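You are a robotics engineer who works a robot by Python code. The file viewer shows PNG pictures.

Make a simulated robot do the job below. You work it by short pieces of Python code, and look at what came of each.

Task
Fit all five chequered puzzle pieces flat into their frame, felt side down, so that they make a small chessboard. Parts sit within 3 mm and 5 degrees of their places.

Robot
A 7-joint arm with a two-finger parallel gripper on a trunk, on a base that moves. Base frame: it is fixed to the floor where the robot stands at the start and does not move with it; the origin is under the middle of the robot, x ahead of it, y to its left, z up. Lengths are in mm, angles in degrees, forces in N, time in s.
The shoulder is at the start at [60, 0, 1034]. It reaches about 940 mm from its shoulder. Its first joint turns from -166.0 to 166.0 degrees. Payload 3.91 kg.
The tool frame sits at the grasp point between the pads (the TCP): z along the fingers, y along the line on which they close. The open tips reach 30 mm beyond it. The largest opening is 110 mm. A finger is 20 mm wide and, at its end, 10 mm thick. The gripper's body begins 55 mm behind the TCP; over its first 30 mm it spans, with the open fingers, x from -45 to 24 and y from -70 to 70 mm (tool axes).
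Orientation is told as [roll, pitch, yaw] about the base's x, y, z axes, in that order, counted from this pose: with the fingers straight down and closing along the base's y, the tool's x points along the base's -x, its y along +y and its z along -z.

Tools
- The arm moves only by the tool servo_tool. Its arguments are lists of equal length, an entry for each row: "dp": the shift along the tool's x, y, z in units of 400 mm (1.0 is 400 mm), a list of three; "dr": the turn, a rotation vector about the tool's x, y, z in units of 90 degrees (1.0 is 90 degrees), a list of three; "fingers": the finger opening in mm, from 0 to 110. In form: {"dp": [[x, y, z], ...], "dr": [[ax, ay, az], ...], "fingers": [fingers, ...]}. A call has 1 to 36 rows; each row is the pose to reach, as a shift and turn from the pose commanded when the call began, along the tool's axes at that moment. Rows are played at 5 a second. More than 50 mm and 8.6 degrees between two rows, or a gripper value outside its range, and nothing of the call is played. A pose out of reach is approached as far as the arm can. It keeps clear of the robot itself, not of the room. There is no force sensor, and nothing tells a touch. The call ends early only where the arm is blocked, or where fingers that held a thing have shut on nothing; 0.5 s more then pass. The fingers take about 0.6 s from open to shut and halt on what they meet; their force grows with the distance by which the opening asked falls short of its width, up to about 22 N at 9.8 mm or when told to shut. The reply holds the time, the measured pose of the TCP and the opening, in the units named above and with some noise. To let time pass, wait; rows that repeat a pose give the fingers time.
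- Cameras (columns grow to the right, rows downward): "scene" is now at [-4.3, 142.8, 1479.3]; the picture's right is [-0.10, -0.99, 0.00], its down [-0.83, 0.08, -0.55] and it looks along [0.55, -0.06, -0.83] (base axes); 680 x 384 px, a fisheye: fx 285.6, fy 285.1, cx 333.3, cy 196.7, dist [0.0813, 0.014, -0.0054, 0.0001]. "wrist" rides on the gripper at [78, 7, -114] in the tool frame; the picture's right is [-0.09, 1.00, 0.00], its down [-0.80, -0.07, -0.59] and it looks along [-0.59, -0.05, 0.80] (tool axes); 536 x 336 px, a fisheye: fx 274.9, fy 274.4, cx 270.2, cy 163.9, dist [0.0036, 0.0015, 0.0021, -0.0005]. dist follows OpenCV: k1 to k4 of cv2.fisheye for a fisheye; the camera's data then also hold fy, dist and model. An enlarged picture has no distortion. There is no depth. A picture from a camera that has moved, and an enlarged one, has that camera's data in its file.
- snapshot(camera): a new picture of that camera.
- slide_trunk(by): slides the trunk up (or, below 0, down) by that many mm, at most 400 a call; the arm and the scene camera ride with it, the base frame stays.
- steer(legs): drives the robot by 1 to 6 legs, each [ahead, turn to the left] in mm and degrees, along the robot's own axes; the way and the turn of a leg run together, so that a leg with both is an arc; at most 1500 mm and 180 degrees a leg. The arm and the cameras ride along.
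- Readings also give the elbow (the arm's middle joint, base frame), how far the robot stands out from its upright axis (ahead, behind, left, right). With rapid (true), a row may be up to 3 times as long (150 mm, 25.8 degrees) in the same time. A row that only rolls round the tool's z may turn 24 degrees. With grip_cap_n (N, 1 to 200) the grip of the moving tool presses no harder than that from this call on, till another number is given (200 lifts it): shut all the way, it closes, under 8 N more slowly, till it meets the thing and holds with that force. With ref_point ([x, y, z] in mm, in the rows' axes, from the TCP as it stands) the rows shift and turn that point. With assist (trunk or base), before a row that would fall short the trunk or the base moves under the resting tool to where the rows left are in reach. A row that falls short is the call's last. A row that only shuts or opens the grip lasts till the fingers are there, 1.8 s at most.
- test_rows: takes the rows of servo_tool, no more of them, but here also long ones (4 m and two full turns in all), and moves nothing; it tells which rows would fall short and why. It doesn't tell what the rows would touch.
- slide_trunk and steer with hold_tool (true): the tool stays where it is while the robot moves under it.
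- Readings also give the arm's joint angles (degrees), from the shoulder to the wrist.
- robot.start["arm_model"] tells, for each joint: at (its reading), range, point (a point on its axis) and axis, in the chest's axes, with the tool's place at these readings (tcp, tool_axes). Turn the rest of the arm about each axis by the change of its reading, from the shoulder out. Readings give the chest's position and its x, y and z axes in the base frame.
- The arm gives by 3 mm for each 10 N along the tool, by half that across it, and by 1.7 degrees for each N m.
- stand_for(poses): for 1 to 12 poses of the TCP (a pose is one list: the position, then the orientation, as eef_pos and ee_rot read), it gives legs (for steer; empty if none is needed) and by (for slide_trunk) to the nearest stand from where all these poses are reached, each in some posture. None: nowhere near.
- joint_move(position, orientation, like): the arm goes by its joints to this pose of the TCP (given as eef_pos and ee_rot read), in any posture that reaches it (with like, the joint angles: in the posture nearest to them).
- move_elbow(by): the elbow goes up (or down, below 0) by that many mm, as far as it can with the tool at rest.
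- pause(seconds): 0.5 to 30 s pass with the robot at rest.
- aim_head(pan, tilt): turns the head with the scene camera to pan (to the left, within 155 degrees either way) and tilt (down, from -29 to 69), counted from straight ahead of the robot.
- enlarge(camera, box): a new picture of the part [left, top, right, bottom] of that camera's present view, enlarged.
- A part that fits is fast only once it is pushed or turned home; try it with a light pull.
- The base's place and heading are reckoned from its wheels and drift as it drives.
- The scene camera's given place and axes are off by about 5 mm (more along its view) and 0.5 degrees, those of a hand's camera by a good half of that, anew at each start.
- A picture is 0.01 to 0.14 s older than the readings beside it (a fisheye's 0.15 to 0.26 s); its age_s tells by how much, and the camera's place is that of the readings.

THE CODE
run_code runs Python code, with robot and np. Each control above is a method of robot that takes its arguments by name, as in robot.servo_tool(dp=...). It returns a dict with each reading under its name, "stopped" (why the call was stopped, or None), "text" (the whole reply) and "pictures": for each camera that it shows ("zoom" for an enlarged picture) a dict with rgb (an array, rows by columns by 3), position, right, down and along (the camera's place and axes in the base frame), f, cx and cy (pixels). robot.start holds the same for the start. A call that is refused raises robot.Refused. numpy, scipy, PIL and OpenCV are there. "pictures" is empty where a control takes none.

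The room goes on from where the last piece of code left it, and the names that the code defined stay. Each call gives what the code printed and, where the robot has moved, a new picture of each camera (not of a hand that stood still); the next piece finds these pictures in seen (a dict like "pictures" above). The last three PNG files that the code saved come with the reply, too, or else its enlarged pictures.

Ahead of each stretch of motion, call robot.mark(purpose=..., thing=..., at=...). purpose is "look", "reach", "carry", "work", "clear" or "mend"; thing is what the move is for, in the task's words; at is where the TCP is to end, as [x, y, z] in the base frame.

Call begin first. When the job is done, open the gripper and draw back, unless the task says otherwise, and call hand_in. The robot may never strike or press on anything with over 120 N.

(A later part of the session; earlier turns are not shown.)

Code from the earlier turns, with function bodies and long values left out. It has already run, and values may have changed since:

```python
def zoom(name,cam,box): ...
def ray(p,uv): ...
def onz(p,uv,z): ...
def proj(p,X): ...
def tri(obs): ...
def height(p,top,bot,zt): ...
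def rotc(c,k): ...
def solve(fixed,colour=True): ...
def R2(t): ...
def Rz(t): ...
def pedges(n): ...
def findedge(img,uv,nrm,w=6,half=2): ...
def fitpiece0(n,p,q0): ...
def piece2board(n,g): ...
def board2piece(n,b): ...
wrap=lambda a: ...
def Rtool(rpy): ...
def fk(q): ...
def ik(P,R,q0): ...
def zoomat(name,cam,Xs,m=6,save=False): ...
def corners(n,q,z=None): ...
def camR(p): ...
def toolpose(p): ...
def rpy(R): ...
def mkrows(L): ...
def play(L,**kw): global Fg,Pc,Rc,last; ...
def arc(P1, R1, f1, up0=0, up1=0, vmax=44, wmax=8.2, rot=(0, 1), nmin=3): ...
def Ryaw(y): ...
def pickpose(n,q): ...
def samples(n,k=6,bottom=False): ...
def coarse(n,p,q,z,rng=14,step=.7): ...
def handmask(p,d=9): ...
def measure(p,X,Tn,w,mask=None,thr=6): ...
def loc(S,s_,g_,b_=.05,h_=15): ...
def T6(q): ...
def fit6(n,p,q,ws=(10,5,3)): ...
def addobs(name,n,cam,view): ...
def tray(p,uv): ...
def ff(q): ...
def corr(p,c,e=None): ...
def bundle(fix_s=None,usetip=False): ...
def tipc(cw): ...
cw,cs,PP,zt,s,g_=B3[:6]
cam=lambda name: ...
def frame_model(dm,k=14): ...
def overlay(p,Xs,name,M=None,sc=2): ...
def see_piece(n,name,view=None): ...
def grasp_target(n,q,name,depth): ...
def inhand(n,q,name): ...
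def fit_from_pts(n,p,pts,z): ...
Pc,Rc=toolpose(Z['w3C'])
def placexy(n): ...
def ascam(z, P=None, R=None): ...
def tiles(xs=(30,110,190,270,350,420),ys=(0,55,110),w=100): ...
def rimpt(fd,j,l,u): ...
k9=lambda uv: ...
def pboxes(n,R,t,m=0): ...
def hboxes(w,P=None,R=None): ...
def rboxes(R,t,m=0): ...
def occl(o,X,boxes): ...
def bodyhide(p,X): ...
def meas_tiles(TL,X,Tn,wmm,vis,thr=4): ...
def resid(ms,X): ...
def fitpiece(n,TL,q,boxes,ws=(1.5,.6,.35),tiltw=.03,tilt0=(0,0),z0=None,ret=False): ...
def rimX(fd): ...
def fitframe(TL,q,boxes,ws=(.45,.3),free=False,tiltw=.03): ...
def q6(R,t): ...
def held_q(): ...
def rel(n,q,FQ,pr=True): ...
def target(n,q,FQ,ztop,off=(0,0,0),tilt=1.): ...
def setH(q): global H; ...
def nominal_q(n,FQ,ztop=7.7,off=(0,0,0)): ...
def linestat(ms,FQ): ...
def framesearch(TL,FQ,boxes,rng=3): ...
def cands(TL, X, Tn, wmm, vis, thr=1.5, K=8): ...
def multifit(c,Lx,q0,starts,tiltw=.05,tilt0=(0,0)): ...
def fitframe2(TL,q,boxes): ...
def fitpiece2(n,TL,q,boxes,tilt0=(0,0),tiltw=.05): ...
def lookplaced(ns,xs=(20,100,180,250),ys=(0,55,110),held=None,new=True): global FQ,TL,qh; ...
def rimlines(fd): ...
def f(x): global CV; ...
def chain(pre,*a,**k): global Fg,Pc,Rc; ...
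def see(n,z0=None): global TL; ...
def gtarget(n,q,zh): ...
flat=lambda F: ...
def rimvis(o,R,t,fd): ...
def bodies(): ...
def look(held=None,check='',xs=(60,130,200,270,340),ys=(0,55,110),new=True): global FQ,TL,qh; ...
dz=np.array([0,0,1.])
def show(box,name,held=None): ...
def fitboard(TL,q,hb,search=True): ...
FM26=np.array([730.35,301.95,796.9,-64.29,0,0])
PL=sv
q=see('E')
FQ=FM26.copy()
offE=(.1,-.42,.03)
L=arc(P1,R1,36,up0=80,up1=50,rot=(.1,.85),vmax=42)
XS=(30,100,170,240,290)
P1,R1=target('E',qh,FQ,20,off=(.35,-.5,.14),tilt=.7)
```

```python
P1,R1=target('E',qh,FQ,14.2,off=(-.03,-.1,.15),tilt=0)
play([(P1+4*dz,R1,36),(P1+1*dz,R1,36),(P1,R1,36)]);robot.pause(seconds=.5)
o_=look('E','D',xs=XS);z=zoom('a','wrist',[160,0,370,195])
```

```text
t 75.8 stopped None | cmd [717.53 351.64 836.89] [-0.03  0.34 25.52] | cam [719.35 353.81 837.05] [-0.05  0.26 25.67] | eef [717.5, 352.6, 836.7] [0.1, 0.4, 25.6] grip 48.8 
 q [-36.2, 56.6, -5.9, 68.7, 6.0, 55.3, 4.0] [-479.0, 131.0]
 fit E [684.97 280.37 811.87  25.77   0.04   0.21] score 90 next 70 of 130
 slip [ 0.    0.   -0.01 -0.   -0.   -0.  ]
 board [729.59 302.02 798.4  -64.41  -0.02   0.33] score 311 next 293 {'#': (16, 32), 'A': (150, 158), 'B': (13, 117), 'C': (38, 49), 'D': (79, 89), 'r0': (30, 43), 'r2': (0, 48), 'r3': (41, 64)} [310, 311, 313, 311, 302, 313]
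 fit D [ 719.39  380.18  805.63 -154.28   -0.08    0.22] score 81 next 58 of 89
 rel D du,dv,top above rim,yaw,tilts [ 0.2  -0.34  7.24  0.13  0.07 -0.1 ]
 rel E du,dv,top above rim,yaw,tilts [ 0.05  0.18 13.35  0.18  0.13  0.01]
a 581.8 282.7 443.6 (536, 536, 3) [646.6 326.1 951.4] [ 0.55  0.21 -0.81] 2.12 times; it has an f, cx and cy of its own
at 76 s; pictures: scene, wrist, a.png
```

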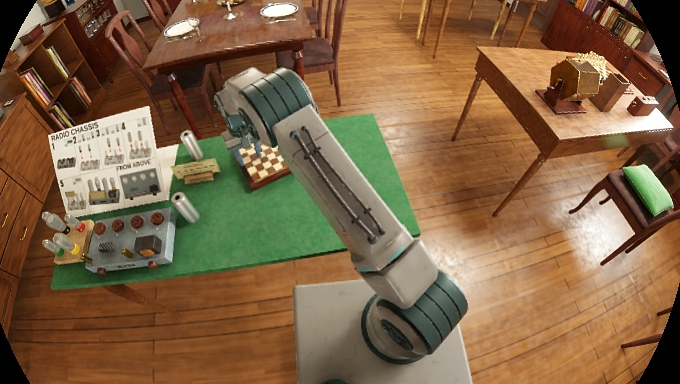

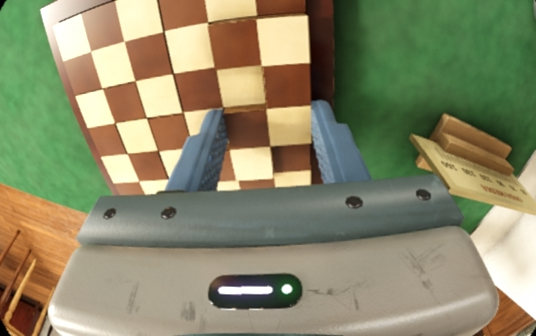

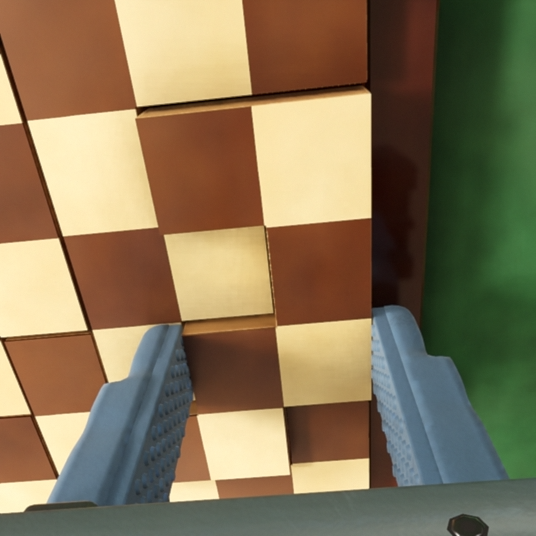

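```python
PL['E']=o_['E']
robot.mark(purpose='clear',thing='zigzag puzzle piece',at=Pc.tolist())
play([(Pc,Rc,59)]);robot.pause(seconds=.5)
o_=look(None,'ABCDE',xs=XS);z=zoom('a','wrist',[160,0,370,195])
```

```text
t 76.9 stopped None | cmd [717.53 351.64 836.89] [-0.03  0.34 25.52] | cam [718.73 352.82 836.07] [-0.18  0.33 25.68] | eef [719.4, 351.9, 836.3] [0.1, 0.4, 25.6] grip 58.7 
 q [-36.3, 56.6, -5.9, 68.6, 6.0, 55.4, 4.0] [-479.0, 131.0]
 board [729.44 301.96 797.93 -64.4    0.16   0.35] score 332 next 318 {'#': (0, 32), 'A': (137, 158), 'B': (37, 113), 'C': (15, 70), 'D': (81, 111), 'E': (39, 150), 'r0': (40, 43), 'r2': (13, 75), 'r3': (53, 64)} [327, 357, 366, 359, 339, 353]
 fit A [ 729.8   301.31  805.03 -154.39   -0.      0.3 ] score 135 next 92 of 158
 rel A du,dv,top above rim,yaw,tilts [ 0.71  0.02  7.24  0.01 -0.03 -0.17]
 fit B [829.9  265.85 804.62 115.43  -0.03   0.28] score 84 next 70 of 113
 rel B du,dv,top above rim,yaw,tilts [ 0.79  0.03  7.34 -0.17 -0.02 -0.2 ]
 fit C [808.55 311.97 804.54 115.79   0.02   0.28] score 61 next 51 of 70
 rel C du,dv,top above rim,yaw,tilts [ 0.17  0.49  6.94  0.18 -0.   -0.15]
 fit D [ 719.28  379.97  804.99 -154.27    0.05    0.28] score 101 next 79 of 112
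 rel D du,dv,top above rim,yaw,tilts [ 0.33 -0.34  6.9   0.13  0.02 -0.13]
 fit E [684.06 280.3  804.84  25.44   0.06   0.17] score 113 next 71 of 150
 rel E du,dv,top above rim,yaw,tilts [ 0.05 -0.17  6.68 -0.16  0.12 -0.17]
a 581.8 282.7 443.6 (536, 536, 3) [646.1 325.4 950.5] [ 0.55  0.2  -0.81] 2.12 times; it has an f, cx and cy of its own
at 77 s; pictures: scene, wrist, a.png
```

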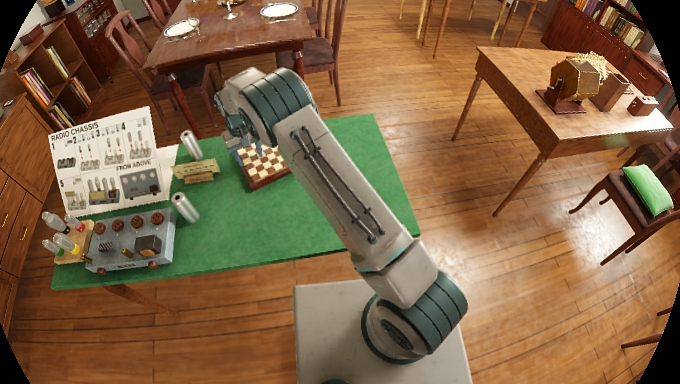

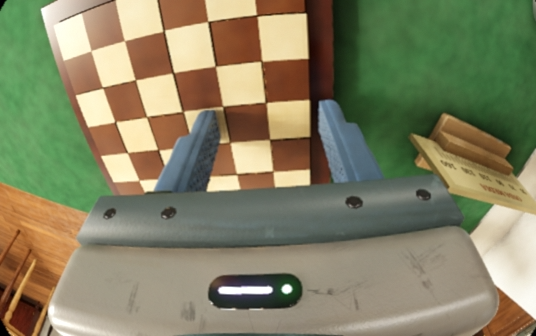

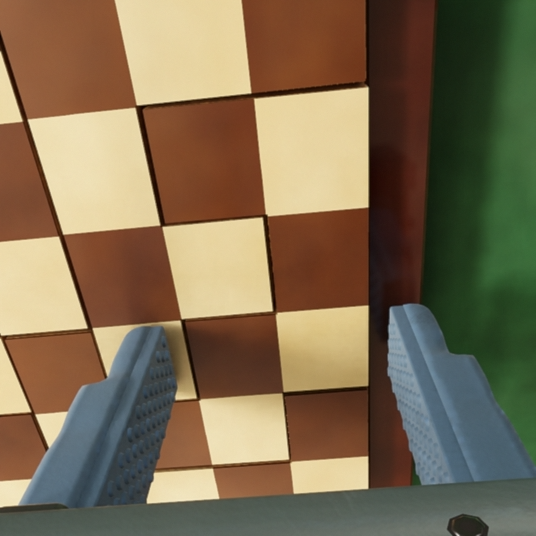

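```python
P1=np.array([630,150,970.])
L=chain([(Pc+8*dz,Rc,59)],P1,Ryaw(15),110,up0=90);print(len(L),robot.test_rows(**mkrows(L))['text'])
robot.mark(purpose='clear',thing='chessboard',at=P1.tolist())
play(L)
zoom('a','scene',[228,120,310,200]);zoom('b','scene',[40,90,320,300]);
```

```text
9 every row is in reach
t 79.7 stopped None | cmd [630. 150. 970.] [ 0.  0. 15.] | cam [630.32 149.77 966.53] [ 0.14 -0.03 15.28] | eef [631.3, 150.7, 968.0] [0.2, 0.0, 15.3] grip 109.9 
 q [-27.9, 23.4, -12.1, 106.9, 6.4, 50.4, -2.6] [-479.0, 131.0]
a 2212.3 860.7 640.3 (680, 680, 3) [ 115.3  143.6 1479.5] [ 0.55 -0.06 -0.83] 7.75 times; it has an f, cx and cy of its own
b 477.4 702.0 344.3 (680, 680, 3) [ 115.3  143.6 1479.5] [ 0.55 -0.06 -0.83] 1.67 times; it has an f, cx and cy of its own
at 80 s; pictures: scene, wrist, a.png, b.png
```

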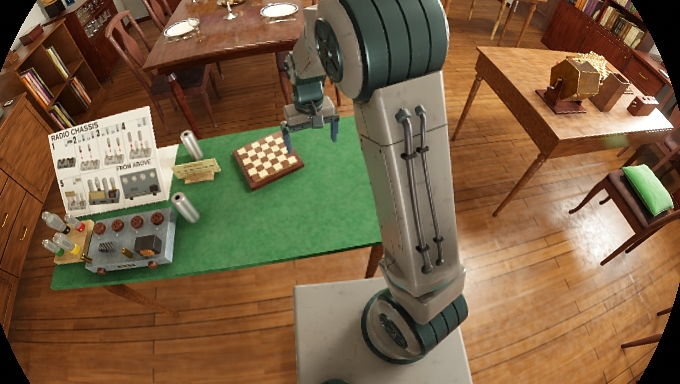

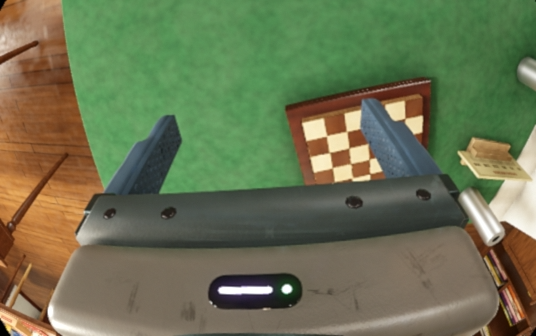

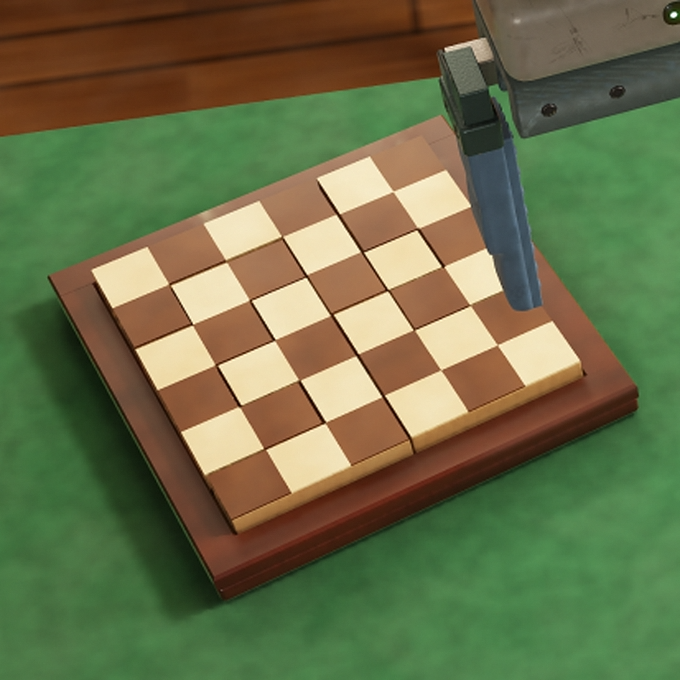

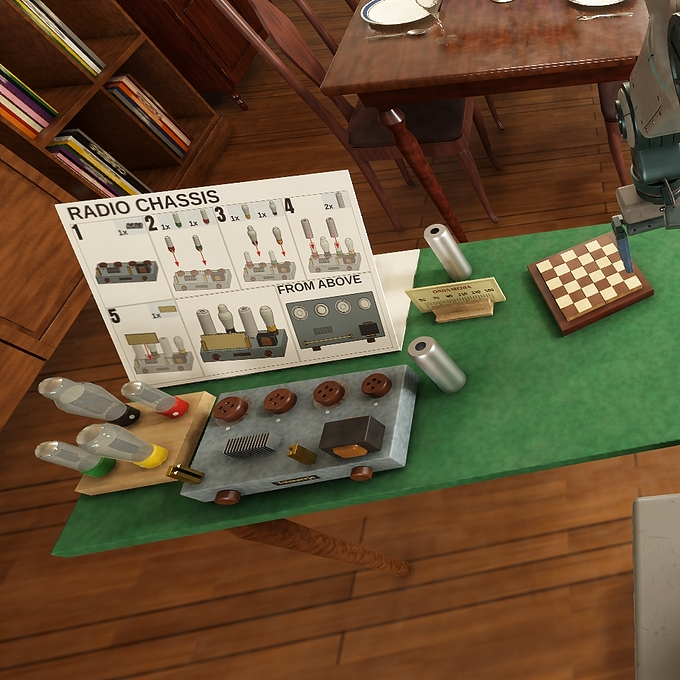

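Request:
hand_in()

```text
Handed in.
```

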